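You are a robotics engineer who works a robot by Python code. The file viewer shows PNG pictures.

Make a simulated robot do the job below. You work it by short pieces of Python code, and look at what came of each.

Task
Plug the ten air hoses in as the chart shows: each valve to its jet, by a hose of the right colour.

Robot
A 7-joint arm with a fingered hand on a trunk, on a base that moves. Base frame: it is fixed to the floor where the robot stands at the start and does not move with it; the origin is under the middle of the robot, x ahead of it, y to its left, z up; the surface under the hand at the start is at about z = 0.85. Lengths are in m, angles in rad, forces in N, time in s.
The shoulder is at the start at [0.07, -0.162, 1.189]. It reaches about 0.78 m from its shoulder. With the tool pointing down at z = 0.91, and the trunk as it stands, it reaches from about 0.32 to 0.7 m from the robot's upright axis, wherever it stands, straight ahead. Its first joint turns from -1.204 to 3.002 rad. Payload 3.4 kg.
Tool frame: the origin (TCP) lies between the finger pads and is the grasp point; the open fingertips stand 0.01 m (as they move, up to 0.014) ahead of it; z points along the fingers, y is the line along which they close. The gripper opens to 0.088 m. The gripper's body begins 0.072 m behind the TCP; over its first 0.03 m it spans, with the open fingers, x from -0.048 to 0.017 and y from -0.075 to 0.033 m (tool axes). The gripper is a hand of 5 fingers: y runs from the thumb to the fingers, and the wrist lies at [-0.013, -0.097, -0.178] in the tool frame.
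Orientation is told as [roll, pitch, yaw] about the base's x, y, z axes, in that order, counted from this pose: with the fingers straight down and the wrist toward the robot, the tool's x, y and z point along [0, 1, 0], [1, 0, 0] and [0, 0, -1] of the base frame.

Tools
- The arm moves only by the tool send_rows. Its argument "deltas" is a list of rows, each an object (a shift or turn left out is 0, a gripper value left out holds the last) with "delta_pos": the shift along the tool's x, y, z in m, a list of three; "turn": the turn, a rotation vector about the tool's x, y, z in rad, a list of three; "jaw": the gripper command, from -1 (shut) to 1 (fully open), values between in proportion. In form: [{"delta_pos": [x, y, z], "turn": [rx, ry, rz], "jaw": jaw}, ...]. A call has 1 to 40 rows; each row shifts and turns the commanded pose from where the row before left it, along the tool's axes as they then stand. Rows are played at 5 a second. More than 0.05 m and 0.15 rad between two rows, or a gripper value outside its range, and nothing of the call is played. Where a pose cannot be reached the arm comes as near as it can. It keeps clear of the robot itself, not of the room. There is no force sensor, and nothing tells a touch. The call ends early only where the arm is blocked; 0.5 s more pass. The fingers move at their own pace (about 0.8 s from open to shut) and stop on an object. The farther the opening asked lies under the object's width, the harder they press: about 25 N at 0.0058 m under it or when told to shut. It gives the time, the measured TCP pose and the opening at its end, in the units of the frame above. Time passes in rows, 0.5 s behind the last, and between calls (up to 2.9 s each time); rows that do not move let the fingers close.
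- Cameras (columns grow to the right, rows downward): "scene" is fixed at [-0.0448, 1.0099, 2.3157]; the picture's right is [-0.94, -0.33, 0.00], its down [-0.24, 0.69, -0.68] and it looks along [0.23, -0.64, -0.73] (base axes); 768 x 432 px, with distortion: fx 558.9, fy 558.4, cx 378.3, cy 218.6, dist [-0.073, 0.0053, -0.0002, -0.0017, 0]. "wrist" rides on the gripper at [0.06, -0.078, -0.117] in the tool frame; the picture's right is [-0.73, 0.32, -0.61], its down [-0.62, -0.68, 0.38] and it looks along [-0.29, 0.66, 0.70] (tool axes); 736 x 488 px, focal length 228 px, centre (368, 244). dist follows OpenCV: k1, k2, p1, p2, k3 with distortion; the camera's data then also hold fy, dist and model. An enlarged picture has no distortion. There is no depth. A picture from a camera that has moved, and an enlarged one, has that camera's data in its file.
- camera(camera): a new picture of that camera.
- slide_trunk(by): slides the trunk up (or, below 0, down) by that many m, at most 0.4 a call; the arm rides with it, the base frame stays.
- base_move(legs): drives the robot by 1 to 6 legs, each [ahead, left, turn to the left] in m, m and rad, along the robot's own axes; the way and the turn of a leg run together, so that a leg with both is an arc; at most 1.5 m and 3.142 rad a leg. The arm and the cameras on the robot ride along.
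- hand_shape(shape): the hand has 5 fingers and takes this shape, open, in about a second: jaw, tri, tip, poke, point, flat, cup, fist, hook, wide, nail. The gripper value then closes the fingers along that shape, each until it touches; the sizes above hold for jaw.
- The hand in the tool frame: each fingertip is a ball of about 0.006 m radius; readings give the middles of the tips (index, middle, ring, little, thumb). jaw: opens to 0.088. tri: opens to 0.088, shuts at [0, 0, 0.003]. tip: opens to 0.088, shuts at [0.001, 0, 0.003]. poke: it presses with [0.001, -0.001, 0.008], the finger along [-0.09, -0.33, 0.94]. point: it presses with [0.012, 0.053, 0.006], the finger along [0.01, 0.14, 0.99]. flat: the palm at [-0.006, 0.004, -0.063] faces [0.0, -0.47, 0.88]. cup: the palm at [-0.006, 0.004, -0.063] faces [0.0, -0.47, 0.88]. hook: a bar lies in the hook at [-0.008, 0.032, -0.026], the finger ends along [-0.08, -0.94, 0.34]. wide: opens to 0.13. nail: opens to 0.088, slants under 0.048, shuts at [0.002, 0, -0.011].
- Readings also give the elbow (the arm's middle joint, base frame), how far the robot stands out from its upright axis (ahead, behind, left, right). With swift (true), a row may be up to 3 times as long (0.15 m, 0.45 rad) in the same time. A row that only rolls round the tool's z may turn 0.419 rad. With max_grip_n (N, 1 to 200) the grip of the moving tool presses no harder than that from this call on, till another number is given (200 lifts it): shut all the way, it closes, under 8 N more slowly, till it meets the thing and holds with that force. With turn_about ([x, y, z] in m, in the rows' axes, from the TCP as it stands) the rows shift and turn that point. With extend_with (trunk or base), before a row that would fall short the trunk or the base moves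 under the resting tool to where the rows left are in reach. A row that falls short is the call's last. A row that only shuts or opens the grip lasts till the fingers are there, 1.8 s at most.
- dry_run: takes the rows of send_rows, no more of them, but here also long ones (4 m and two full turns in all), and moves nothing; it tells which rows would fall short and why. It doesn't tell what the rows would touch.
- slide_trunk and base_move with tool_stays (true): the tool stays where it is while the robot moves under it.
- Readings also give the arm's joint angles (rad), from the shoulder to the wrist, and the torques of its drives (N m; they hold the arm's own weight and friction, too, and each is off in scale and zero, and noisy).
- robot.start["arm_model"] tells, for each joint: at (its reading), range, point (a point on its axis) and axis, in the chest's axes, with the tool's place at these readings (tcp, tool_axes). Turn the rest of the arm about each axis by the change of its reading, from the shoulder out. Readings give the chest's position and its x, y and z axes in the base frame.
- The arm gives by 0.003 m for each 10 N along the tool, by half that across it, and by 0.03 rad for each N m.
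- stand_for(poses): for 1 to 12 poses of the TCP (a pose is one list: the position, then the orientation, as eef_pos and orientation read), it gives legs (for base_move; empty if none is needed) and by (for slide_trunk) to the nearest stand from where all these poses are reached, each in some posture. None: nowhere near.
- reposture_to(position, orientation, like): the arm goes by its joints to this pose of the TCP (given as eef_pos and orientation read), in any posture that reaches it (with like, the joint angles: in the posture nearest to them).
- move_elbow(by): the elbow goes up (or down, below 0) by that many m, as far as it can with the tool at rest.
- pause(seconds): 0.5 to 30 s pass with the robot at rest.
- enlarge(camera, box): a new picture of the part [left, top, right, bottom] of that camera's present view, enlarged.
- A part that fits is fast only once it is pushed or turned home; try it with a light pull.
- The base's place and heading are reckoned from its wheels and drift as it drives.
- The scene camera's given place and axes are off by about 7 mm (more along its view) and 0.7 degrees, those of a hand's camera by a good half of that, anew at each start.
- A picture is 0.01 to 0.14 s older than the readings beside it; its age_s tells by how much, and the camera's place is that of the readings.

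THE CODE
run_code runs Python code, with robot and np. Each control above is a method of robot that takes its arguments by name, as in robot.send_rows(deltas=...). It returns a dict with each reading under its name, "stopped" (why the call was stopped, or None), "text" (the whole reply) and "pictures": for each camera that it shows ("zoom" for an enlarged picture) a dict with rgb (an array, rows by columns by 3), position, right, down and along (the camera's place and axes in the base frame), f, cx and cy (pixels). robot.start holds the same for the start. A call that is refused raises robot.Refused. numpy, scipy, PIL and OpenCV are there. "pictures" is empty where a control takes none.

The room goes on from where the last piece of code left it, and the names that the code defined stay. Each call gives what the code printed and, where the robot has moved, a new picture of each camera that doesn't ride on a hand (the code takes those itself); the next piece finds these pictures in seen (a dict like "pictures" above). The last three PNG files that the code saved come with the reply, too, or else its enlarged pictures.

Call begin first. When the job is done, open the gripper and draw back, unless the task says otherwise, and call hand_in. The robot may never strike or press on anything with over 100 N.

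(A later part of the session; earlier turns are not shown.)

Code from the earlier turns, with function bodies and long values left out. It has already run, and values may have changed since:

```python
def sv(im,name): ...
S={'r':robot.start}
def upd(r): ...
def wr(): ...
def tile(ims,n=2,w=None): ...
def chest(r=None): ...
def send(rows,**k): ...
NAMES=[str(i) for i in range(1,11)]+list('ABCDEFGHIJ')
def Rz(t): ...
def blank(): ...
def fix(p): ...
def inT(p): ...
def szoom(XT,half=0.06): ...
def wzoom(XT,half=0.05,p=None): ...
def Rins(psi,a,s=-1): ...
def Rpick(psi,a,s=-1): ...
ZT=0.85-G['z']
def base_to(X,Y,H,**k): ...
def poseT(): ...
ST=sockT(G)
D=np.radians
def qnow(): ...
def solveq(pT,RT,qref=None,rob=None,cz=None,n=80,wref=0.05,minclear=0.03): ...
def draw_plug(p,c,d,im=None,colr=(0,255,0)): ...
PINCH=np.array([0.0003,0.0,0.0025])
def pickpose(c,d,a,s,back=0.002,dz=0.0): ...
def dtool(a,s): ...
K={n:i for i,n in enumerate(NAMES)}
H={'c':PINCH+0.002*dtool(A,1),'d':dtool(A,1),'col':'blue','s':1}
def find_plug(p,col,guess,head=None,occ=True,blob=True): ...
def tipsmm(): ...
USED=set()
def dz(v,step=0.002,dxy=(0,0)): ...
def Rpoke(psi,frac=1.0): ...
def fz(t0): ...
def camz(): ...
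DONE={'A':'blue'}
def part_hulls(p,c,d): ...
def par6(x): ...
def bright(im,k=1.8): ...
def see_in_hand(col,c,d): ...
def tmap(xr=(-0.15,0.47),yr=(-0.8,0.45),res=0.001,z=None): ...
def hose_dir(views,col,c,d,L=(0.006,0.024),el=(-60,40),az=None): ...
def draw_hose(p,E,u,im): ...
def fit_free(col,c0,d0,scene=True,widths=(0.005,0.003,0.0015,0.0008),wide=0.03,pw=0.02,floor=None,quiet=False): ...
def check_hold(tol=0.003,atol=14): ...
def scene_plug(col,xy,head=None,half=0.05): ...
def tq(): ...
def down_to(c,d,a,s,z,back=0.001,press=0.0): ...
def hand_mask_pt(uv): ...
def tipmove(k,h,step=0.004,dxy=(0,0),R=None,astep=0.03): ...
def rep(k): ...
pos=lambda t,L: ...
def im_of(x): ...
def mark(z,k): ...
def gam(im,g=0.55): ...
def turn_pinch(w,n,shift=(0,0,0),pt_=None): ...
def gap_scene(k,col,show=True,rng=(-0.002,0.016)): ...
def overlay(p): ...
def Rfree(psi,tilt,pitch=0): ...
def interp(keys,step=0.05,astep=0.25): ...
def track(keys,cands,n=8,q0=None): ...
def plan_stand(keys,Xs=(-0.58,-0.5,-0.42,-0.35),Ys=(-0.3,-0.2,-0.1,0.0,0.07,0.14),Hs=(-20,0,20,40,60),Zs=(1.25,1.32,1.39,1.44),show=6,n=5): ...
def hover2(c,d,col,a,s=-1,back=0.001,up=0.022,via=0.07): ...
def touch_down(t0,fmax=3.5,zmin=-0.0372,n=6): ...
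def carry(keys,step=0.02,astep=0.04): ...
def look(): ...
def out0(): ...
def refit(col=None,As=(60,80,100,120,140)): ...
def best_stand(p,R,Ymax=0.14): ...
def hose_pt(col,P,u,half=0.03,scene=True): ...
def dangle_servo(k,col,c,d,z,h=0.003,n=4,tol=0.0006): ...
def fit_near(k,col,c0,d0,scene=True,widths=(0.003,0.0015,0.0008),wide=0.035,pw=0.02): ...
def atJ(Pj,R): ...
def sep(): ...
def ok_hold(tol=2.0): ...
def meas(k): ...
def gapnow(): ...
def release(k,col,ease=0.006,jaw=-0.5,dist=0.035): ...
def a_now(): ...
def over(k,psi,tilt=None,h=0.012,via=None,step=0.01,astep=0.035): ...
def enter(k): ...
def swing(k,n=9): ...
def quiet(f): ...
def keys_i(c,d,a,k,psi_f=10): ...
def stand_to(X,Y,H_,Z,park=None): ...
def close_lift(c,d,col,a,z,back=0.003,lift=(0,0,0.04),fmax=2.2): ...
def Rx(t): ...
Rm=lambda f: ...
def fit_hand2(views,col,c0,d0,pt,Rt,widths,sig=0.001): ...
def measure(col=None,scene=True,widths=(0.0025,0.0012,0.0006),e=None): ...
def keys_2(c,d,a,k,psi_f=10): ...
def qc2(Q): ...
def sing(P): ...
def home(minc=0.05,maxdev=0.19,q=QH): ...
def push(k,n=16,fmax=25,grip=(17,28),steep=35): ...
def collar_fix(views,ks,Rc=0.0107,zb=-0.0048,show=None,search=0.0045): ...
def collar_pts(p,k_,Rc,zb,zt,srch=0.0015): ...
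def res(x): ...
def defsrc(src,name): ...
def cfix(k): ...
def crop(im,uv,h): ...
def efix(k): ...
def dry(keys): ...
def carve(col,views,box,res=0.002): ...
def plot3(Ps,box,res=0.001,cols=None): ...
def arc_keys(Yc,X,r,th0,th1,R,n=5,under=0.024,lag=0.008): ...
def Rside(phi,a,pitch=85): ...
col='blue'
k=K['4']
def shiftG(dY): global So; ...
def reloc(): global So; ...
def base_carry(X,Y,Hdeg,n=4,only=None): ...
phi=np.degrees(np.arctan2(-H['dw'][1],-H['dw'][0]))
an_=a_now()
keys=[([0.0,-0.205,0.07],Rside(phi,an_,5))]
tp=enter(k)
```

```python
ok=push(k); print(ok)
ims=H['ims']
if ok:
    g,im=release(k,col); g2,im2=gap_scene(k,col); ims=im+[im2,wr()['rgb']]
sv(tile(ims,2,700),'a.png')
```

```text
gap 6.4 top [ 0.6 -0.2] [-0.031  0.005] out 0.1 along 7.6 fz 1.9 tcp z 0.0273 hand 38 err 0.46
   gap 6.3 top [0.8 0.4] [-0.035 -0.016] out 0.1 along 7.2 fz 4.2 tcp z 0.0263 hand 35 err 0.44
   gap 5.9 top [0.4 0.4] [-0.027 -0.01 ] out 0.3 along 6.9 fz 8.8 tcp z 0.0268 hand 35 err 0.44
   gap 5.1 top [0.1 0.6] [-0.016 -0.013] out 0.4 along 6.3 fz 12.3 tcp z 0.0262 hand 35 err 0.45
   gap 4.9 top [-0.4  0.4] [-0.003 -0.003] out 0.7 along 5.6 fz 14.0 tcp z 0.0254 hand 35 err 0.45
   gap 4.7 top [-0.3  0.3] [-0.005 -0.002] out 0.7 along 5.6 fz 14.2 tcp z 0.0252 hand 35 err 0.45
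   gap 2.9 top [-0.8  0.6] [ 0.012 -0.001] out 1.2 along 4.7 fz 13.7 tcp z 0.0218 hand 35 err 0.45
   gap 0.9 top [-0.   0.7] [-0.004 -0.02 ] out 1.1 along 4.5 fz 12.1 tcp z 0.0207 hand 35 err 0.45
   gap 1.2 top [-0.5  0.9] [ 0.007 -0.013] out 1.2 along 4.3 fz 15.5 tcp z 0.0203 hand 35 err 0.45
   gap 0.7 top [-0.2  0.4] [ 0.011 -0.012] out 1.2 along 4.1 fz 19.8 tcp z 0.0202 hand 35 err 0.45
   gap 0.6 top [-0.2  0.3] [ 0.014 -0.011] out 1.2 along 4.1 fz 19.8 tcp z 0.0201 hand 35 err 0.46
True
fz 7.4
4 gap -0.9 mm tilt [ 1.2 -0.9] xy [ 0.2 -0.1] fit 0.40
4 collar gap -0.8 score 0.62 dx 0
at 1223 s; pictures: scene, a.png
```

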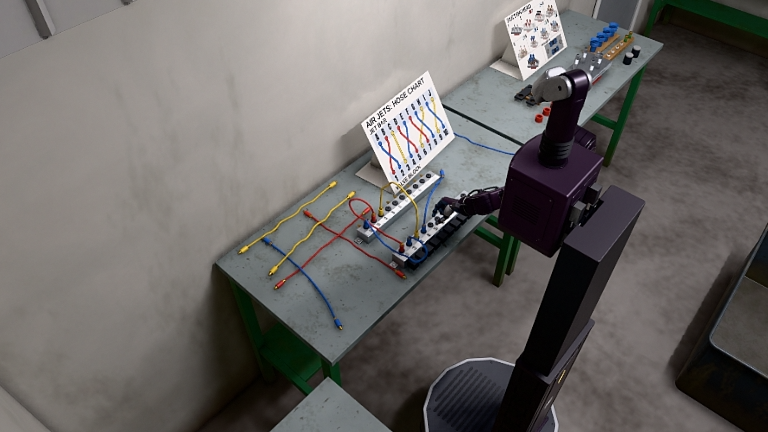

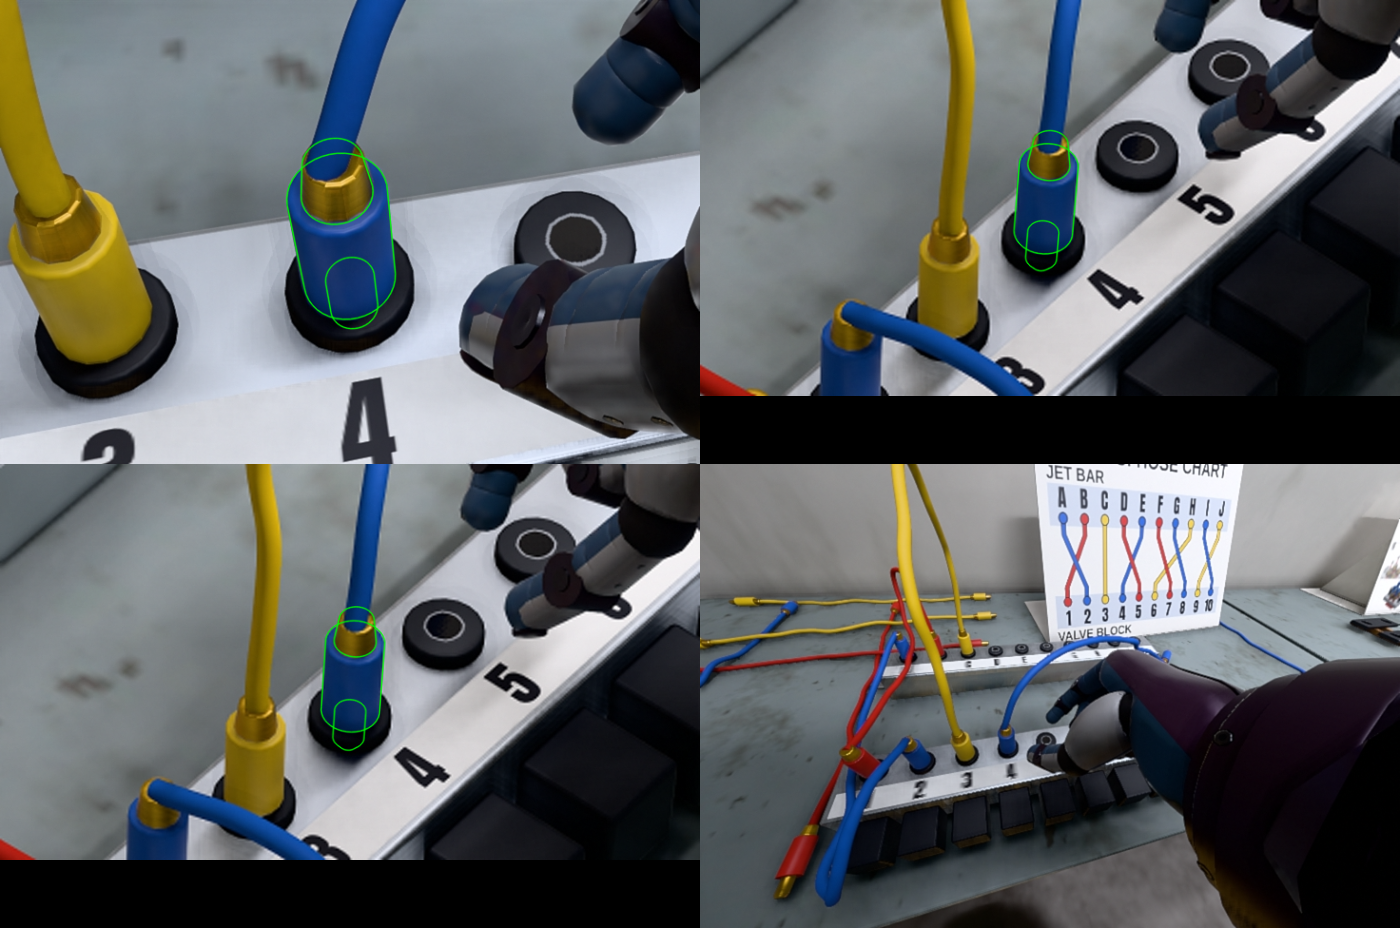

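```python
def done(k,col): USED.add(k); DONE[NAMES[k]]=col
done(k,'blue')
pt,Rt=poseT()
keys=[(pt+[-0.03,-0.02,0.06],None),([-0.02,-0.2,0.25],Rins(D(-20),D(20)))]
if dry(keys): carry(keys,step=0.02,astep=0.1)
print(qnow().round(2))
base_to(-0.48,0.12,D(40)); print(poseT()[0].round(3))
p=reloc()
sv(tile([overlay(inT(fix(wr()))),gam(szoom([-0.02,0.05,-0.03],0.06)['rgb'])],2),'a.png')
```

```text
3 rows every row is in reach
fingertips at the last pose, as now be
[ 0.51  1.14 -0.9   2.3   0.46 -1.18  1.6 ]
base [-0.4769  0.1153  0.7328] None
[-0.029  0.264  0.248]
matches [0, 0, 0]
moved 0.0 0.0 mm
too few 0
at 1229 s; pictures: scene, a.png
```

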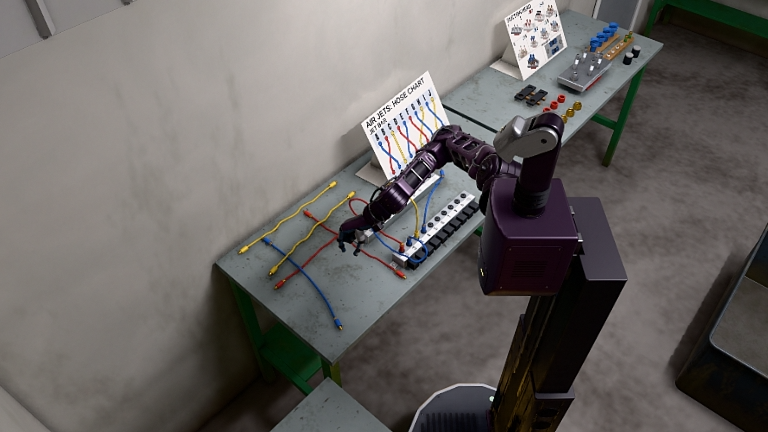

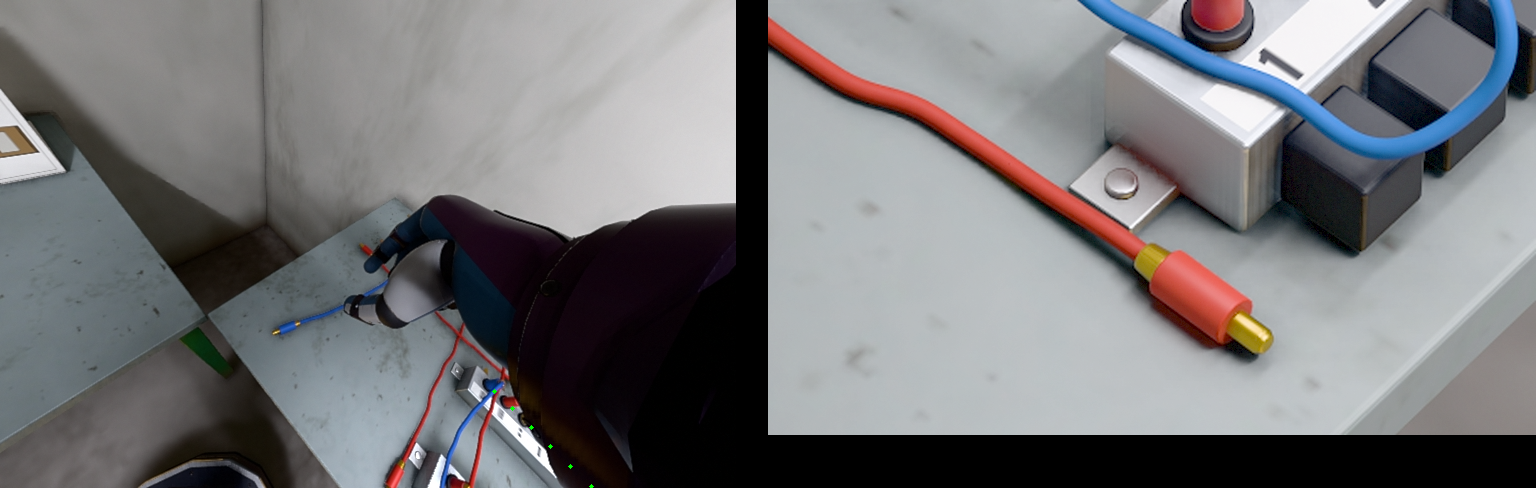

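```python
col='red'; k=K['5']
c,d,hs=scene_plug(col,(-0.04,0.052),D(180))
a=D(85); pg,Rg=pickpose(c,d,a,-1,0.003)
keys=[([-0.02,0.16,0.16],Rpick(D(-50),D(85))),(pg+[0,0.04,0.13],Rg)]
if dry(keys+[(pg,Rg)]):
    carry(keys,step=0.03,astep=0.12); print(qnow().round(2)); p=reloc()
    w=inT(fix(wr())); sv(tile([overlay(w),wzoom([-0.03,0.03,-0.03],0.05)['rgb']],2),'a.png')
```

```text
scene plug [-0.0428  0.0566 -0.0381] [-1.     0.024  0.   ] 0.23
8 rows would fall short: row 5, 6, 7, 8 (row 5: joint 6, 7 at its end (1 is at the shoulder); short by 0.037 m and 0.297 rad; another posture of the arm reaches the last pose; with extend_with the robot looks for a place from which the rows are in reach)
fingertips at the last pose, as now bent (base frame): [[0.263, -0.081, 0.857], [0.268, -0.061, 0.901], [0.258, -0.053, 0.908], [0.25, -0.048, 0.915], [0.277, -0.05, 0.857]]
at 1229 s; pictures: scene, 2519_zoom.png
```

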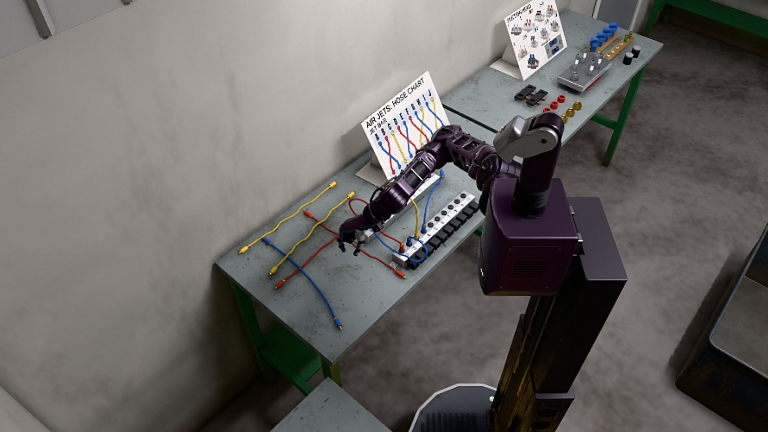

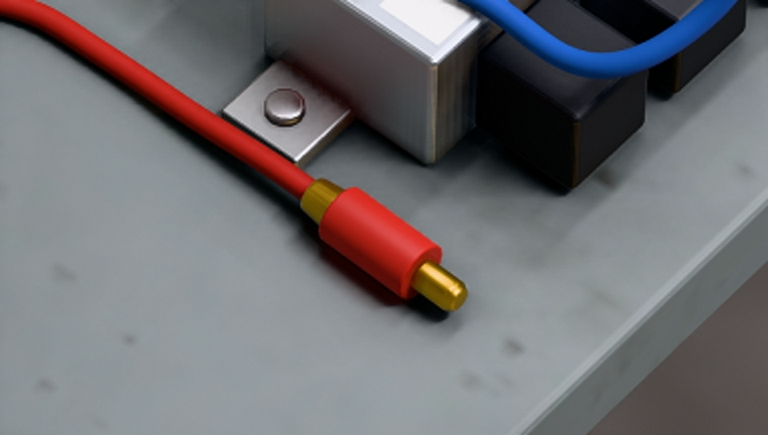

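```python
a=D(88); pg,Rg=pickpose(c,d,a,-1,0.002)
kA=[(pg+[0,0.02,0.06],Rg),(pg,Rg),(pg+[0,0.03,0.03],Rg),([-0.03,0.2,0.08],Rside(-20,80)),([0.0,0.2,0.3],Rside(-40,70,100)),([0.05,0.18,0.55],Rside(-50,60,100))]
stA,qA=plan_stand(kA,Xs=(-0.62,-0.55,-0.48,-0.41,-0.35),Ys=(-0.15,-0.05,0.05,0.14),Hs=(20,40,60,80),Zs=(1.37,1.44,1.5),show=6)
print(S['r']['trunk travel left (down, up)'])
kC=[([0.07,-0.3,0.55],Rside(-70,55,100)),([0.08,-0.45,0.42],Rside(-70,55,100)),([0.04,-0.36,0.25],Rside(-65,50,100)),([-0.02,-0.23,0.09],Rside(-60,42)),([-0.005,-0.24,0.08],Rside(-56,40,0)),(ST[k]+[0,0,0.035],Rins(D(-33),D(38))),(ST[k]+[0,0,0.01],Rins(D(-33),D(33)))]
stC,qC=plan_stand(kC,Xs=(-0.62,-0.55,-0.48,-0.41),Ys=(-0.25,-0.15,-0.05,0.05,0.14),Hs=(-40,-20,0,20),Zs=(1.37,1.44),show=6)
blank()
```

```text
here [27.99 28.91 27.37 29.01]
[-0.55  0.05] 40 1.37 score 4.99 worst 3.24 [ 1.38  0.61 -2.36  1.32 -1.54  1.31 -0.1 ] [ 1.21  1.18 -0.49  1.73 -1.46  1.31  0.06]
[-0.48  0.05] 20 1.44 score 5.25 worst 3.85 [ 1.16  0.08 -2.35  1.   -1.58  1.33 -0.11] [ 1.63  0.98 -1.33  1.96 -1.47  0.8   0.22]
[-0.55 -0.05] 60 1.44 score 5.48 worst 3.62 [ 1.08  0.68 -2.16  0.93 -1.45  1.26 -0.19] [-0.08  1.38  0.58  1.89 -1.58  1.08  0.15]
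[-0.62  0.05] 40 1.37 score 6.76 worst 4.31 [ 1.32  0.52 -2.35  0.9   1.72 -1.32  2.71] [ 1.46  1.12 -0.78  1.36  1.77 -1.28  2.93]
[-0.55  0.14] 20 1.44 score 7.82 worst 6.00 [ 1.14  0.28 -2.28  0.89  1.47 -1.28  2.78] [ 1.59  1.1  -1.3   1.67  2.04 -0.92  2.83]
[-0.55  0.14] 20 1.37 score 7.97 worst 5.33 [ 1.37  0.39 -2.33  1.24  1.5  -1.35  2.9 ] [ 1.7   1.03 -1.19  1.56  2.03 -1.1   2.91]
[-0.927, 0.013]
here [40.   38.75 40.  ]
[-0.55 -0.15] 0 1.44 score 2.90 worst 2.00 [ 1.6   0.93 -1.31  1.4   2.14 -0.99  2.62] [ 0.46  0.12 -0.95  0.95 -0.36 -0.63  2.02]
[-0.55 -0.25] 0 1.44 score 2.98 worst 2.11 [ 1.92  0.77 -1.83  1.52  2.32 -0.63  2.71] [ 0.6  -0.18 -1.12  0.54 -0.49 -0.62  2.29]
[-0.48 -0.15] 0 1.44 score 3.17 worst 2.27 [ 1.49  1.12 -1.16  1.76  2.04 -0.96  2.82] [ 0.2   0.18 -0.82  1.28 -0.47 -0.74  1.92]
[-0.62 -0.25] 0 1.37 score 3.45 worst 2.28 [ 1.75  0.48 -1.3   0.91  2.08 -1.1   2.65] [ 0.85 -0.18 -1.35  0.49 -0.03 -0.64  2.17]
[-0.55 -0.15] 0 1.37 score 3.56 worst 2.44 [ 1.88  0.88 -1.53  1.29  2.3  -1.05  2.62] [ 0.57  0.3  -1.16  1.33 -0.13 -0.92  2.04]
[-0.48 -0.15] -20 1.37 score 3.93 worst 2.87 [ 1.87  0.57 -1.51  1.38  2.37 -0.96  2.63] [ 0.59  0.09 -1.43  1.36 -0.17 -0.96  2.03]
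at 1229 s; pictures: n.png
```

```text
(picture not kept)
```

```python
def plan2(keys,q0_,Xs,Ys,Hs,Zs,show=5,n=5):
    cands=[np.array([x,y,D(h),z]) for x in Xs for y in Ys for h in Hs for z in Zs]
    sc,w,QS=track(keys,cands,n,q0=np.array(q0_,float))
    for i in np.argsort(sc)[:show]: print(cands[i][:2].round(2),round(np.degrees(cands[i][2])),round(cands[i][3],2),'score %.2f worst %.2f'%(sc[i],w[i]),QS[0,i].round(2),QS[-1,i].round(2))
    i=int(sc.argmin()); return cands[i],QS[:,i]
for a_ in (88,100):
    pg,Rg=pickpose(c,d,D(a_),-1,0.002)
    kA=[(pg,Rg),(pg+[0,0.0,0.04],Rg),([-0.02,0.12,0.0],Rpick(D(-60),D(a_))),([-0.03,0.2,0.08],Rside(-20,80))]
    print(a_); st,Q=plan2(kA,[1.2,0.55,-2.3,1.0,1.6,-1.25,2.7],(-0.66,-0.62,-0.58,-0.54,-0.5),(-0.15,-0.08,0.0,0.07,0.14),(20,35,50,65,80),(1.33,1.39,1.45))
blank()
```

```text
88
[-0.58  0.14] 50 1.45 score 3.95 worst 2.55 [ 0.82  0.71 -2.25  0.68  1.72 -0.95  2.66] [-0.25  0.83 -0.15  1.18  2.25 -0.55  1.32]
[-0.62  0.14] 35 1.39 score 4.08 worst 2.73 [ 1.03  0.5  -2.26  0.58  1.64 -1.16  2.5 ] [ 0.31  0.92 -0.71  1.2   2.13 -0.56  1.61]
[-0.62  0.14] 50 1.39 score 4.23 worst 2.54 [ 1.02  0.84 -2.29  0.85  1.68 -1.03  2.64] [-0.19  1.11 -0.4   1.28  2.64 -0.46  1.26]
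[-0.62  0.07] 50 1.39 score 4.43 worst 2.87 [ 1.02  0.68 -2.25  0.7   1.73 -1.14  2.62] [ 0.03  1.04 -0.53  1.3   2.27 -0.37  1.61]
[-0.58  0.07] 50 1.45 score 4.56 worst 3.03 [ 0.81  0.52 -2.19  0.45  1.77 -1.08  2.58] [-0.06  0.83 -0.39  1.21  2.16 -0.4   1.49]
100
[-0.66  0.14] 35 1.39 score 4.58 worst 3.28 [ 0.99  0.45 -2.28  0.45  1.56 -1.06  2.62] [ 0.43  0.81 -0.64  0.94  2.09 -0.74  1.53]
[-0.66  0.14] 20 1.33 score 5.09 worst 3.57 [ 1.19  0.24 -2.3   0.57  1.47 -1.21  2.62] [ 0.84  0.71 -1.15  1.02  2.1  -0.69  1.73]
[-0.66  0.07] 50 1.39 score 5.24 worst 3.65 [ 1.    0.64 -2.28  0.61  1.63 -1.06  2.77] [ 0.14  0.92 -0.4   1.07  2.12 -0.59  1.61]
[-0.62  0.14] 20 1.39 score 5.34 worst 3.79 [ 1.04  0.18 -2.32  0.48  1.45 -1.13  2.69] [ 0.62  0.64 -0.93  1.02  1.95 -0.67  1.66]
[-0.66  0.14] 50 1.39 score 5.43 worst 3.67 [ 1.    0.81 -2.34  0.79  1.57 -0.94  2.83] [-0.02  1.03 -0.37  1.04  2.44 -0.64  1.35]
at 1229 s; pictures: n.png
```

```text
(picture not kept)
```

```python
base_to(-0.59,0.13,D(49)); upd(robot.slide_trunk(by=float(1.42-chest()[0][2])))
a=D(90); pg,Rg=pickpose(c,d,a,-1,0.002)
ph=pg+[0,0.05,0.13]
qq=solveq(ph,Rg,qref=np.array([1.1,0.9,-2.3,1.3,1.6,-1.1,2.8]),wref=1.0); print(qq)
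blank()
```

```text
base [-0.592   0.126   0.8538] None
(array([ 1.3721,  1.0173, -2.2553,  1.4549,  1.4211, -1.3494,  3.002 ]), 6.10997741646194)
at 1232 s; pictures: scene, n.png
```

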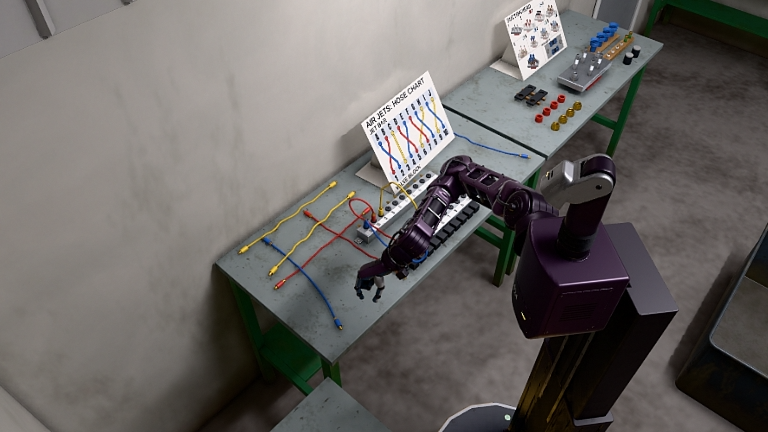

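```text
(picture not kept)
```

```python
ph=np.array([-0.03,0.13,0.07]); Rh=Rpick(D(-68),D(85))
keys=[([-0.03,0.22,0.15],Rpick(D(-35),D(90))),(ph,Rh)]
if dry(keys+[(pg+[0,0.01,0.04],Rg),(pg,Rg)]):
    carry(keys,step=0.03,astep=0.12); print(qnow().round(2)); p=reloc()
    w=inT(fix(wr())); sv(tile([overlay(w),wzoom([-0.03,0.03,-0.03],0.05)['rgb']],2),'a.png')
else: blank()
```

```text
8 rows every row is in reach
fingertips at the last pose, as now be
[ 1.21  0.96 -2.09  1.39  1.19 -1.35  2.7 ]
matches [4, 4, 3]
moved 6.7 7.4 mm
localized ['D', 'E', 'F', 'G'] res 0.01 shift [-0.  -0.  -0.2] turn [-0.3 -0.1  0. ]
at 1236 s; pictures: scene, a.png
```

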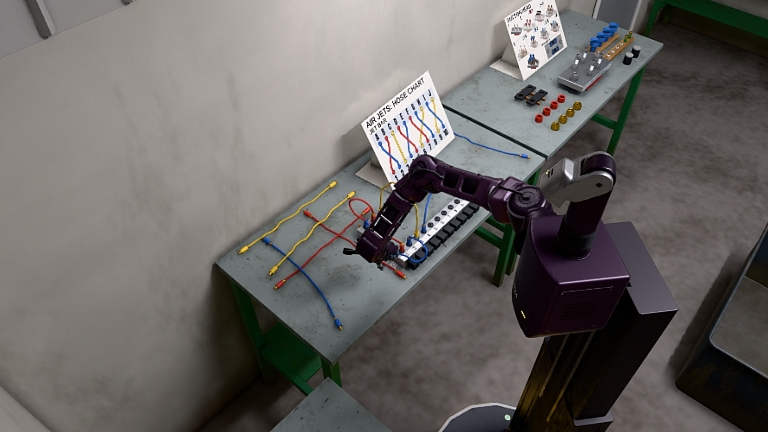

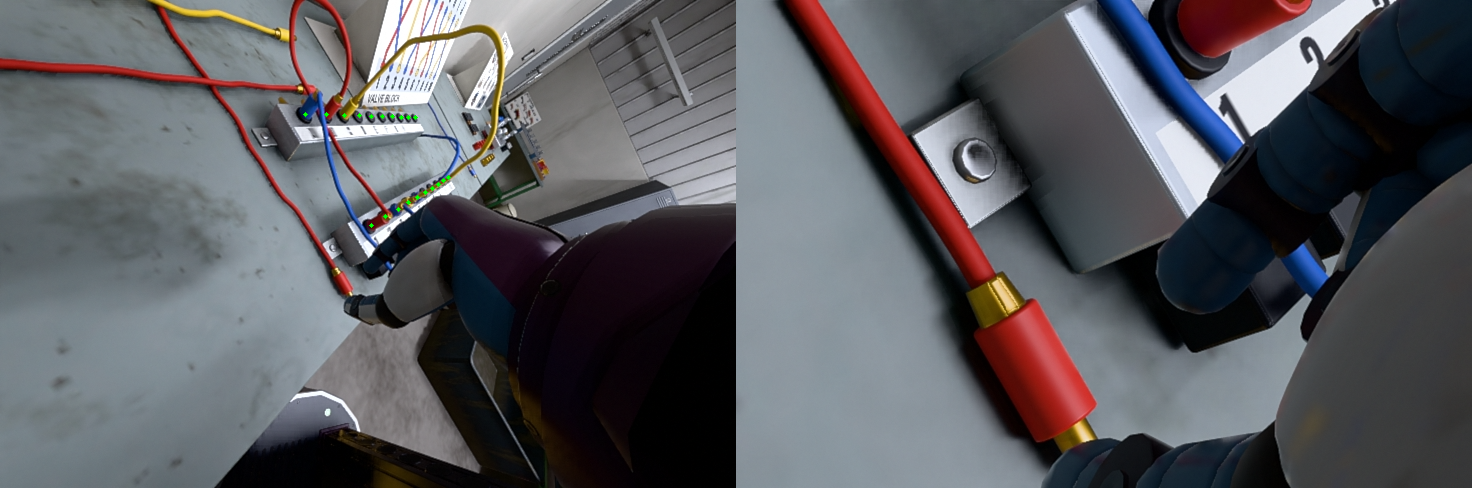

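```python
def on_z(p,uv,z):
    r=p['along']+p['right']*(uv[0]-p['cx'])/p['f']+p['down']*(uv[1]-p['cy'])/p['f']; return p['position']+r*(z-p['position'][2])/r[2]
w=wzoom([-0.03,0.03,-0.03],0.05)
print('block corner',on_z(w,(339,270),ZT).round(4),'solenoid',on_z(w,(459,350),ZT).round(4))
c,d,e_=find_plug(w,col,c,D(180),blob=True); print(c,d,e_)
send([{'jaw':-0.53}],max_grip_n=11)
a=D(92); pg,Rg=pickpose(c,d,a,-1,0.002)
carry([(pg+[0,0.02,0.06],Rg),(pg+[0,0.004,0.028],Rg)],step=0.012,astep=0.08); print(qnow().round(2))
z=wzoom(c,0.035); c,d,e_=find_plug(z,col,c,D(180),blob=False); print(c,d,e_)
sv(tile([draw_plug(z,c,d),gam(szoom([-0.04,0.04,-0.01],0.05)['rgb'])],2),'a.png')
```

```text
block corner [-0.0328  0.0275 -0.0454] solenoid [-0.0657  0.0085 -0.0454]
[-0.0429  0.057  -0.0381] [-0.9996  0.0269  0.    ] 0.18546098144078021
[ 0.98  0.91 -2.08  1.14  1.32 -1.16  2.97]
[-0.043   0.0568 -0.0381] [-0.9997  0.0249  0.    ] 0.1781859838892401
at 1238 s; pictures: scene, a.png
```

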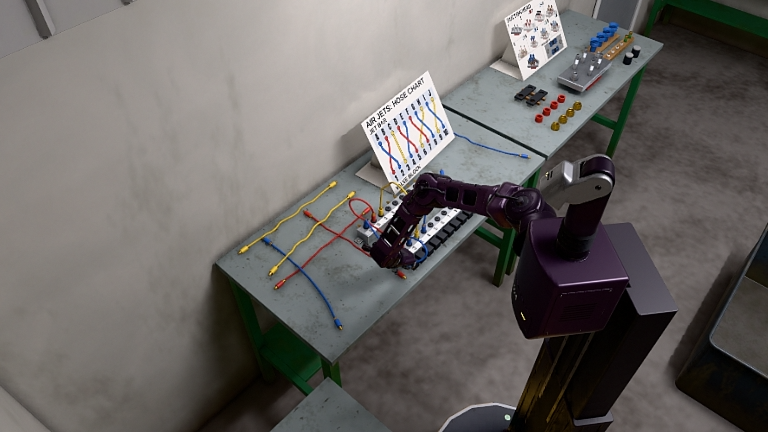

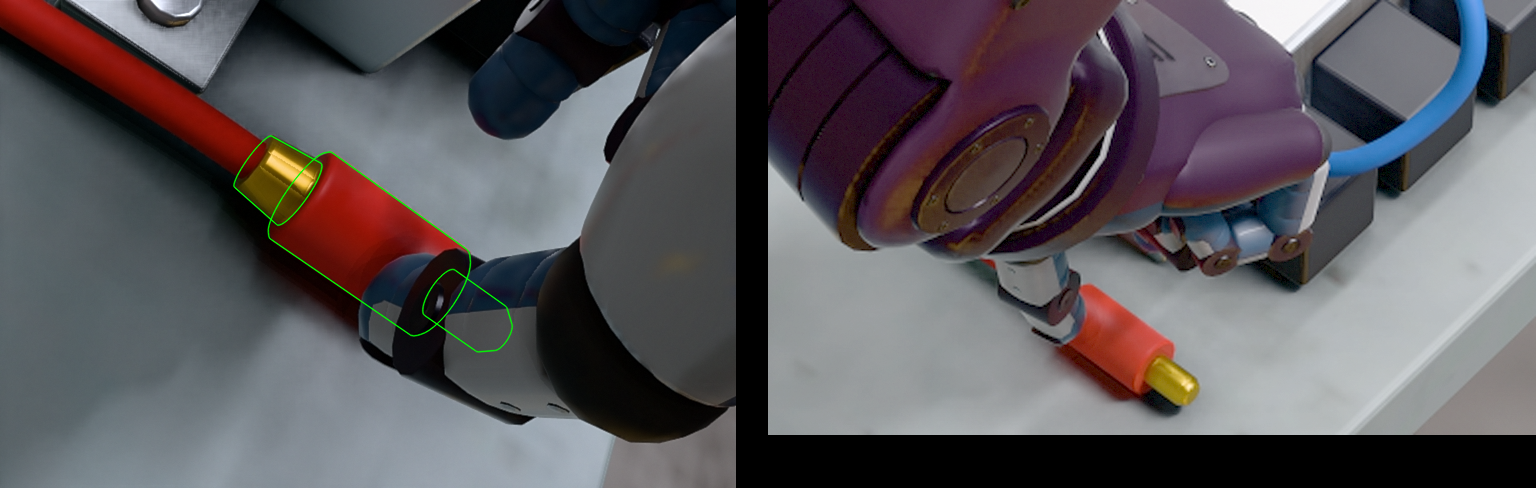

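```python
a=D(96); d_=Rz(D(3))@d; pg,Rg=pickpose(c,d_,a,-1,0.0)
if dry([(pg+[0,0.001,0.02],Rg),(pg,Rg)]):
    carry([(pg+[0,0.001,0.02],Rg)],step=0.008); dz(-0.002); t0=tq()
    for i in range(3):
        dz(-0.004,step=0.002); print('z %.4f fz %.1f'%(poseT()[0][2],fz(t0)),tipsmm(),qnow().round(2))
        if fz(t0)>4: break
    z=wzoom(c,0.035); c,d,e_=find_plug(z,col,c,D(180),blob=False); print(c,d,e_,poseT()[0].round(4),pg.round(4))
    sv(tile([draw_plug(z,c,d),gam(szoom([-0.04,0.04,-0.01],0.05)['rgb'])],2),'a.png')
```

```text
2 rows every row is in reach
fingertips at the last pose, as now be
z -0.0233 fz 0.1 [[0.0, 16.4, 3.2], [-7.5, -2.4, -39.3], [0.2, -18.0, 3.5]] [ 0.82  0.9  -1.85  1.11  1.11 -1.19  3.  ]
z -0.0280 fz 0.1 [[0.0, 16.4, 3.2], [-7.5, -2.4, -39.3], [0.2, -18.0, 3.5]] [ 0.81  0.89 -1.85  1.09  1.12 -1.18  3.  ]
z -0.0320 fz -0.6 [[0.0, 16.4, 3.2], [-7.5, -2.4, -39.3], [0.2, -18.0, 3.5]] [ 0.8   0.87 -1.85  1.06  1.12 -1.18  2.98]
[-0.0429  0.0574 -0.0381] [-0.9996  0.0267  0.    ] 0.20633470889214098 [-0.0415  0.0589 -0.032 ] [-0.0436  0.0568 -0.0356]
at 1242 s; pictures: scene, a.png
```

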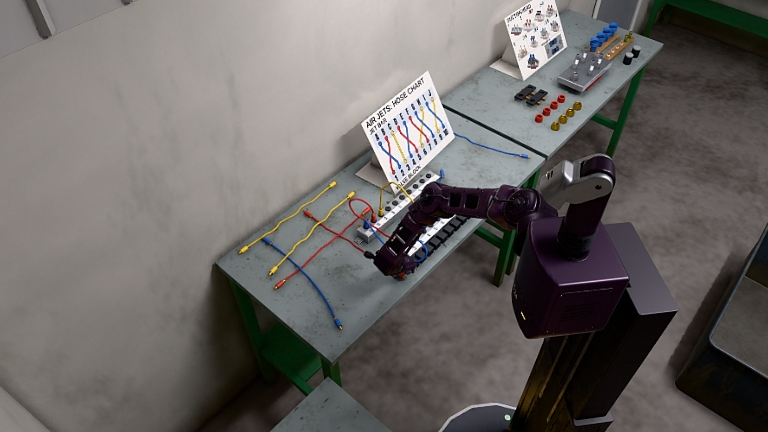

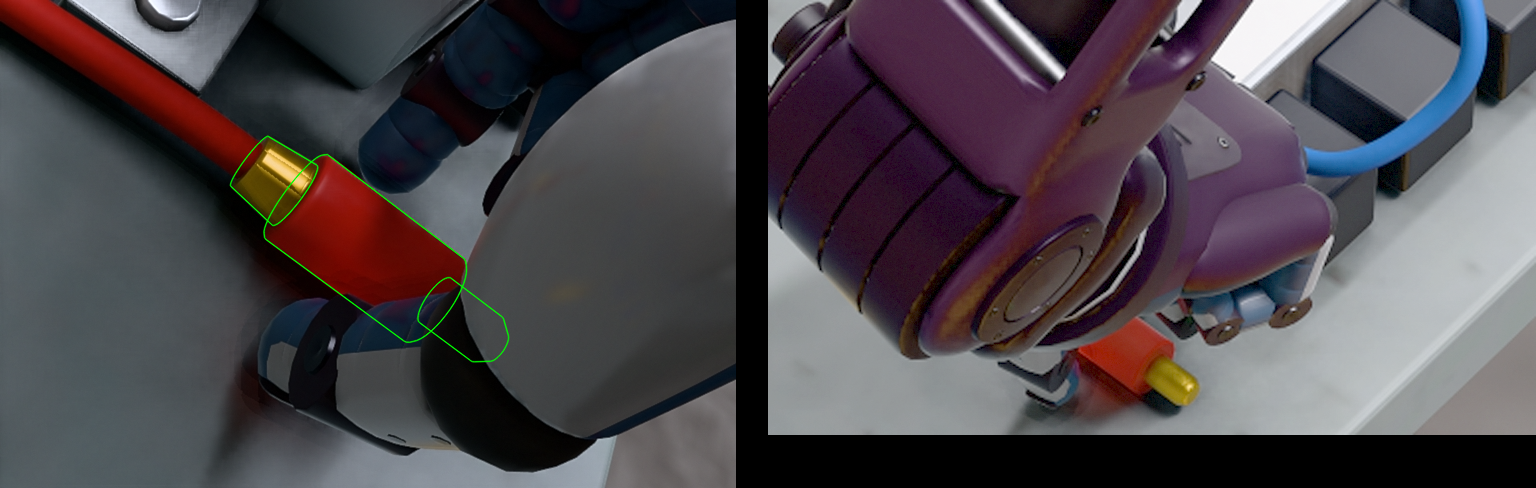

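```python
def pinch_lift(t0,col,a,back,lift,fmax=2.2,grip=11):
    f,zt=touch_down(t0,fmax=fmax)
    if f>4: dz(0.0012); print(' eased %.1f'%fz(t0))
    send([{'jaw':-1},{}],max_grip_n=grip); print(tipsmm())
    if sep()>0.027:
        send([{'jaw':-0.5}]); dz(0.0015); send([{'jaw':-1},{}]); print('again',tipsmm())
    if not 0.019<sep()<0.027: raise RuntimeError('nothing pinched')
    pt,Rt=poseT(); lift=np.array(lift,float); carry([(pt+[0,0,0.006],None)],step=0.003); carry([(pt+lift,None)],step=0.008)
    H.update(col=col,s=-1,c=PINCH+back*dtool(a,-1),d=dtool(a,-1))
    if sep()<0.019: raise RuntimeError('lost')
    look(); print(out0())
dz(-0.0005,dxy=(0,-0.001))
pinch_lift(t0,col,a,0.0015,(0,0.03,0.018))
sv(tile([H['ims'][0],wr()['rgb']],2),'a.png')
```

```text
z -0.0330 fz 0.9
 z -0.0348 fz -0.5
 z -0.0346 fz 2.9
[[2.0, 11.2, 2.7], [-7.4, -3.5, -45.2], [0.1, -11.1, 2.7]]
plug [-0.0439  0.0904 -0.0162] [-1.   -0.    0.06] err 0.13 | tool [-0.6 -0.1  1. ] [-0.99 -0.02 -0.16] a 99 out -1.3 along 1.1 sh [0. 0. 0.] 
(np.float64(-1.2), np.float64(1.1))
at 1248 s; pictures: scene, a.png
```

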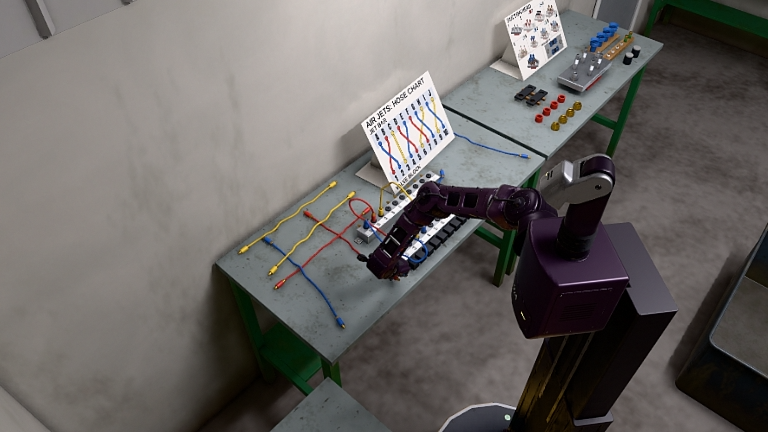

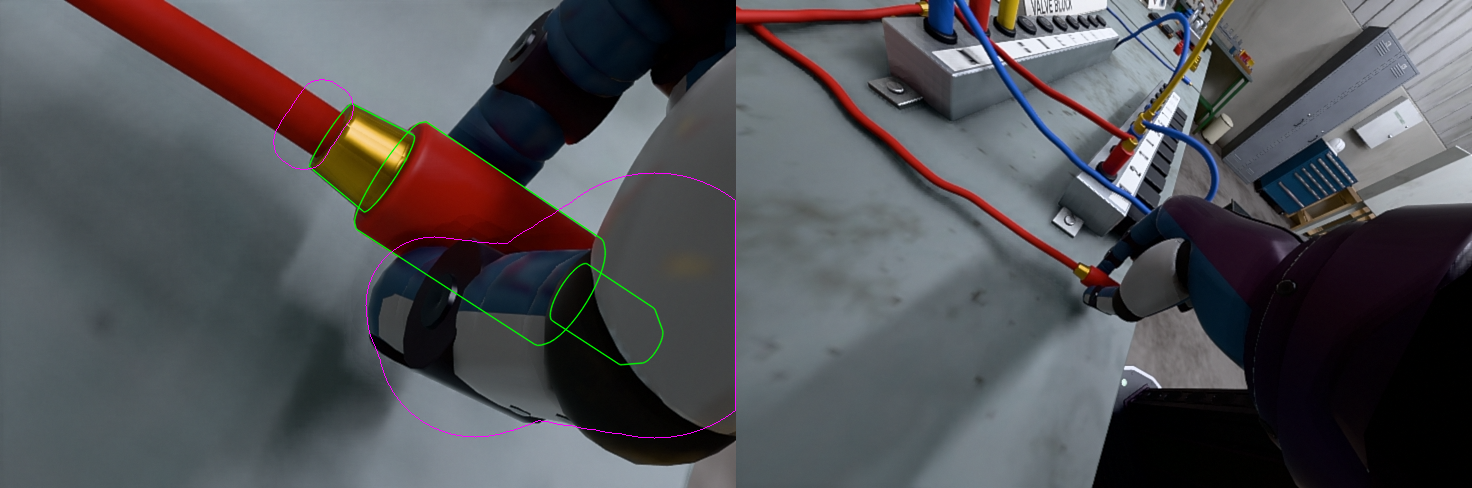

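```python
send([{'jaw':-1}],max_grip_n=14)
keys=[([-0.04,0.13,-0.02],Rpick(D(-90),D(75))),([-0.04,0.2,0.05],Rside(-15,75))]
if dry(keys+[([-0.02,0.2,0.25],Rside(-30,65,100))]):
    carry(keys[:1],step=0.008,astep=0.04); refit(As=(70,85,100))
    carry(keys[1:],step=0.012,astep=0.06); print(qnow().round(2),sep()); refit(As=(60,75,90,105))
    sv(tile([H['ims'][0],gam(szoom([0.15,0.13,0.0],0.17)['rgb']),wr()['rgb']],2),'a.png')
else: blank()
```

```text
7 rows every row is in reach
fingertips at the last pose, as now be
plug [-0.0395  0.1278 -0.0228] [-0.9   0.37  0.22] err 0.30 | tool [ 1.4 -0.1  2. ] [-0.93 -0.38  0.01] a 89 out -0.5 along -1.0 sh [0. 0. 0.] 
(np.float64(-0.4), np.float64(-1.0))
[-0.    0.96 -0.56  1.07  2.55 -0.62  1.1 ] 0.02171888579094241
plug [-0.0399  0.2007  0.0512] [-1.    0.07  0.  ] err 0.13 | tool [-1.5 -0.2  2.3] [-0.99 -0.09  0.07] a 86 out -0.4 along 1.8 sh [0. 0. 0.] 
(np.float64(-0.1), np.float64(2.0))
at 1262 s; pictures: scene, a.png
```

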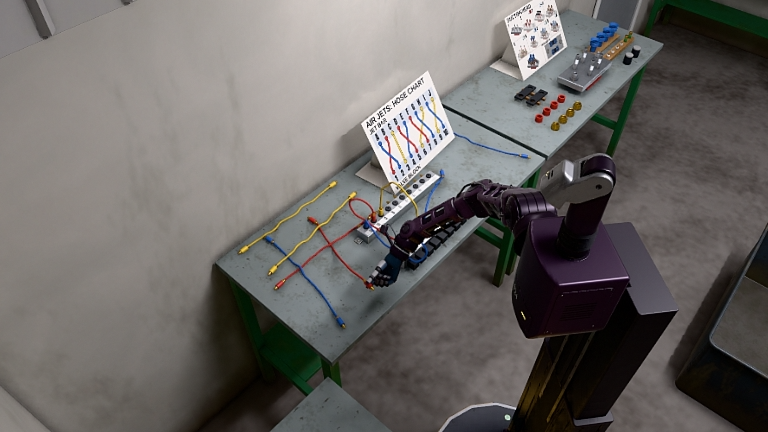

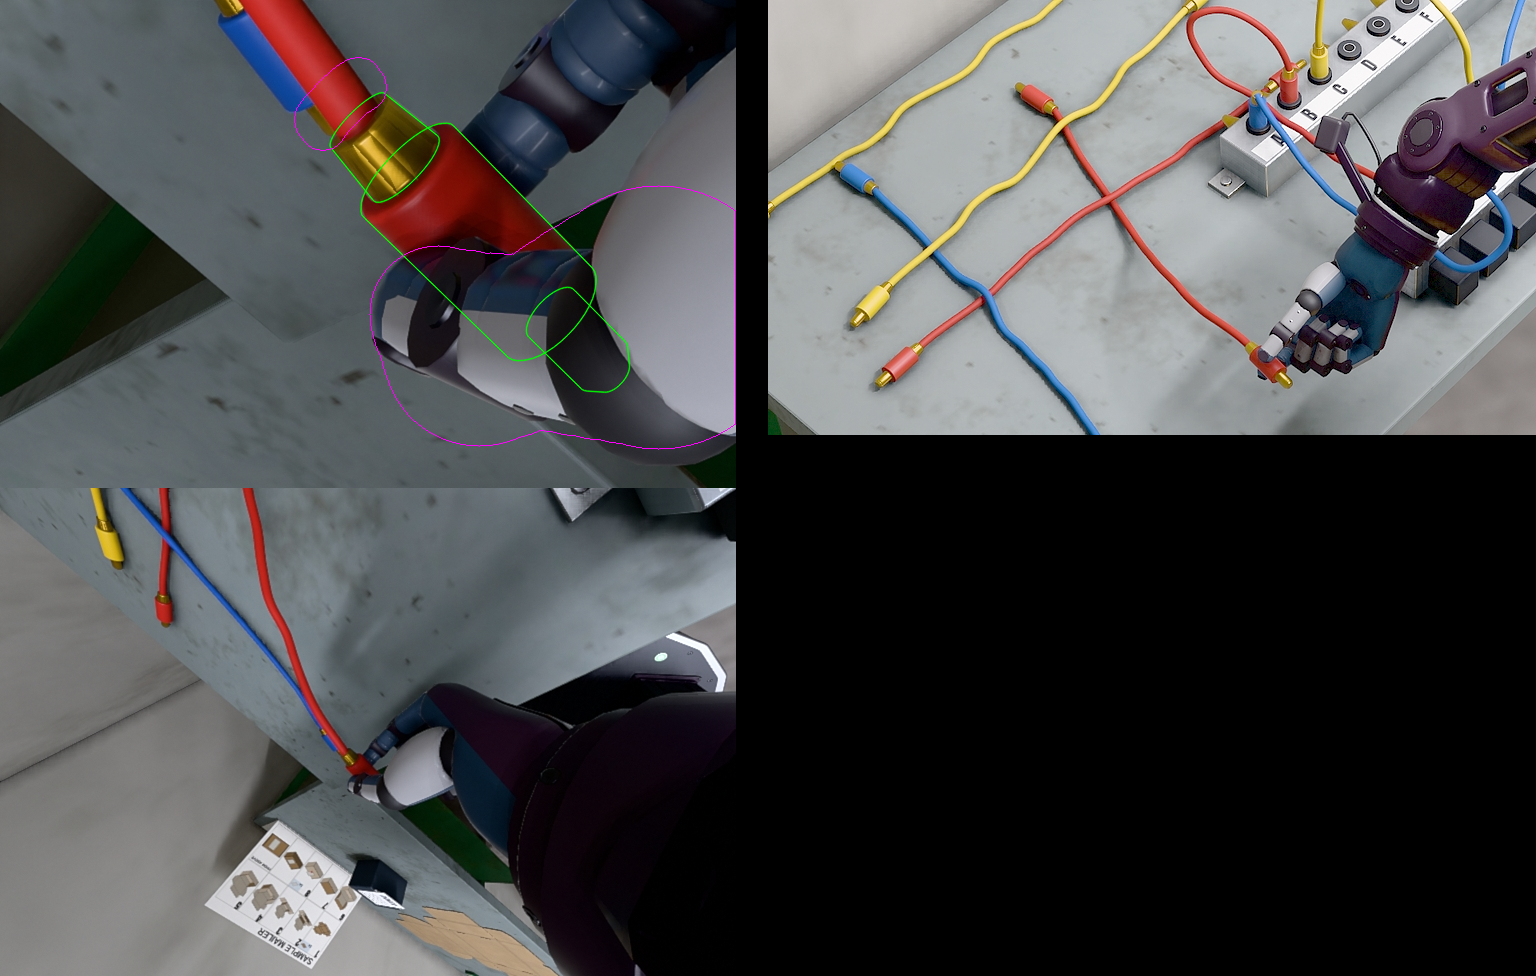

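```python
keys=[([-0.04,0.2,0.15],Rside(-15,75,95)),([-0.01,0.19,0.27],Rside(-20,72,105))]
k2=[([0.06,0.17,0.40],Rside(-30,70,110))]
if dry(keys+k2):
    carry(keys,step=0.012,astep=0.05); print(qnow().round(2),sep()); look()
    sv(tile([H['ims'][0],gam(szoom([0.15,0.13,0.07],0.2)['rgb']),wr()['rgb']],2),'a.png')
else: blank()
```

```text
5 rows every row is in reach
fingertips at the last pose, as now be
[-0.48  1.3   0.18  1.51  2.45 -0.91  1.87] 0.022018174311236614
plug [-0.0093  0.1931  0.2713] [-0.92  0.18  0.34] err 0.16 | tool [-1.8 -0.9  2.7] [-0.98 -0.09  0.17] a 80 out -0.2 along 2.2 sh [0. 0. 0.]
at 1271 s; pictures: scene, a.png
```

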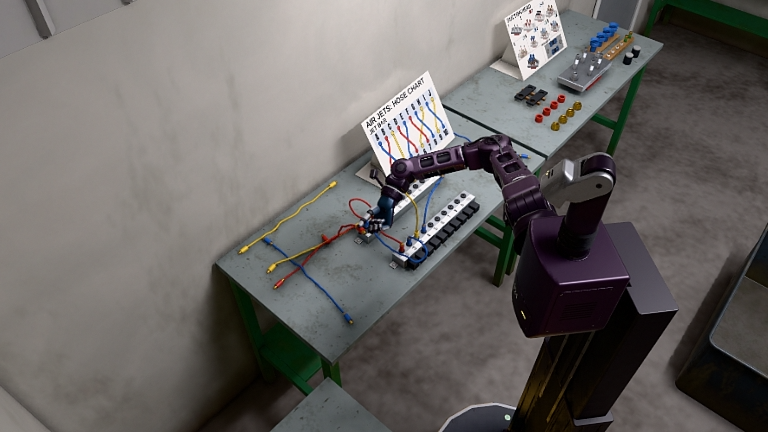

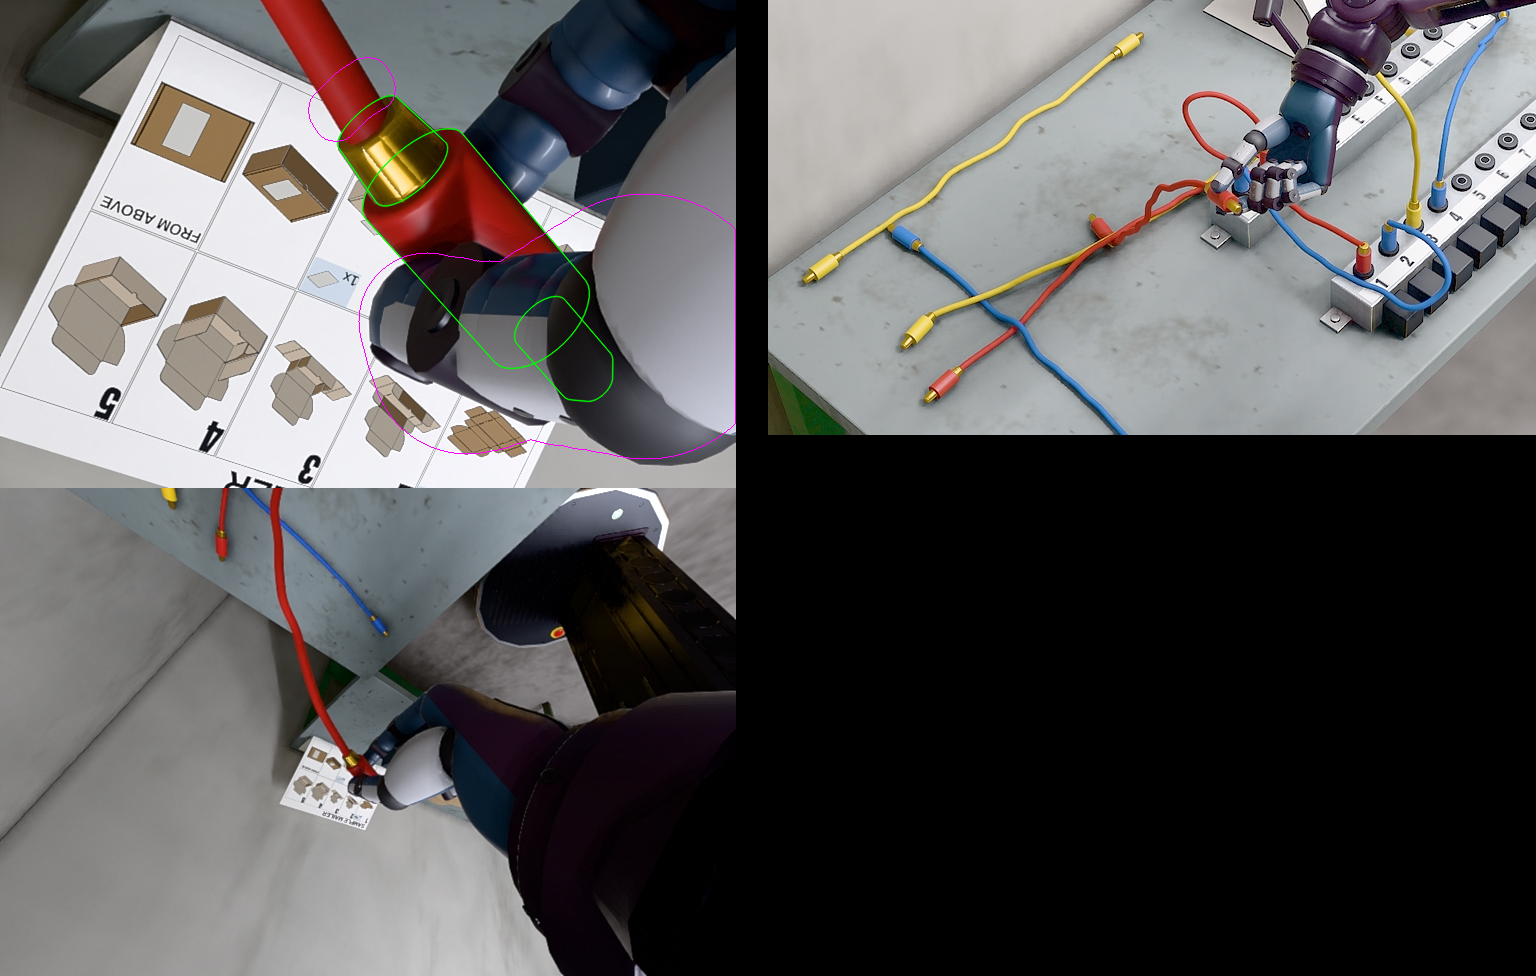

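```python
keys=[([0.1,0.17,0.33],Rside(-30,72,110)),([0.19,0.15,0.39],Rside(-40,72,112))]
if dry(keys):
    carry(keys,step=0.012,astep=0.05); print(qnow().round(2),sep()); look()
    sv(tile([H['ims'][0],gam(szoom([0.22,0.1,0.1],0.2)['rgb']),wr()['rgb']],2),'a.png')
else: blank()
```

```text
3 rows every row is in reach
fingertips at the last pose, as now be
[ 1.    1.13 -0.44  0.45  2.   -1.43  2.1 ] 0.020369094236121547
plug [0.1902 0.1507 0.3898] [-0.74  0.5   0.45] err 0.16 | tool [-1.8 -0.7  2.7] [-0.97 -0.09  0.22] a 77 out -0.2 along 2.2 sh [0. 0. 0.]
at 1281 s; pictures: scene, a.png
```

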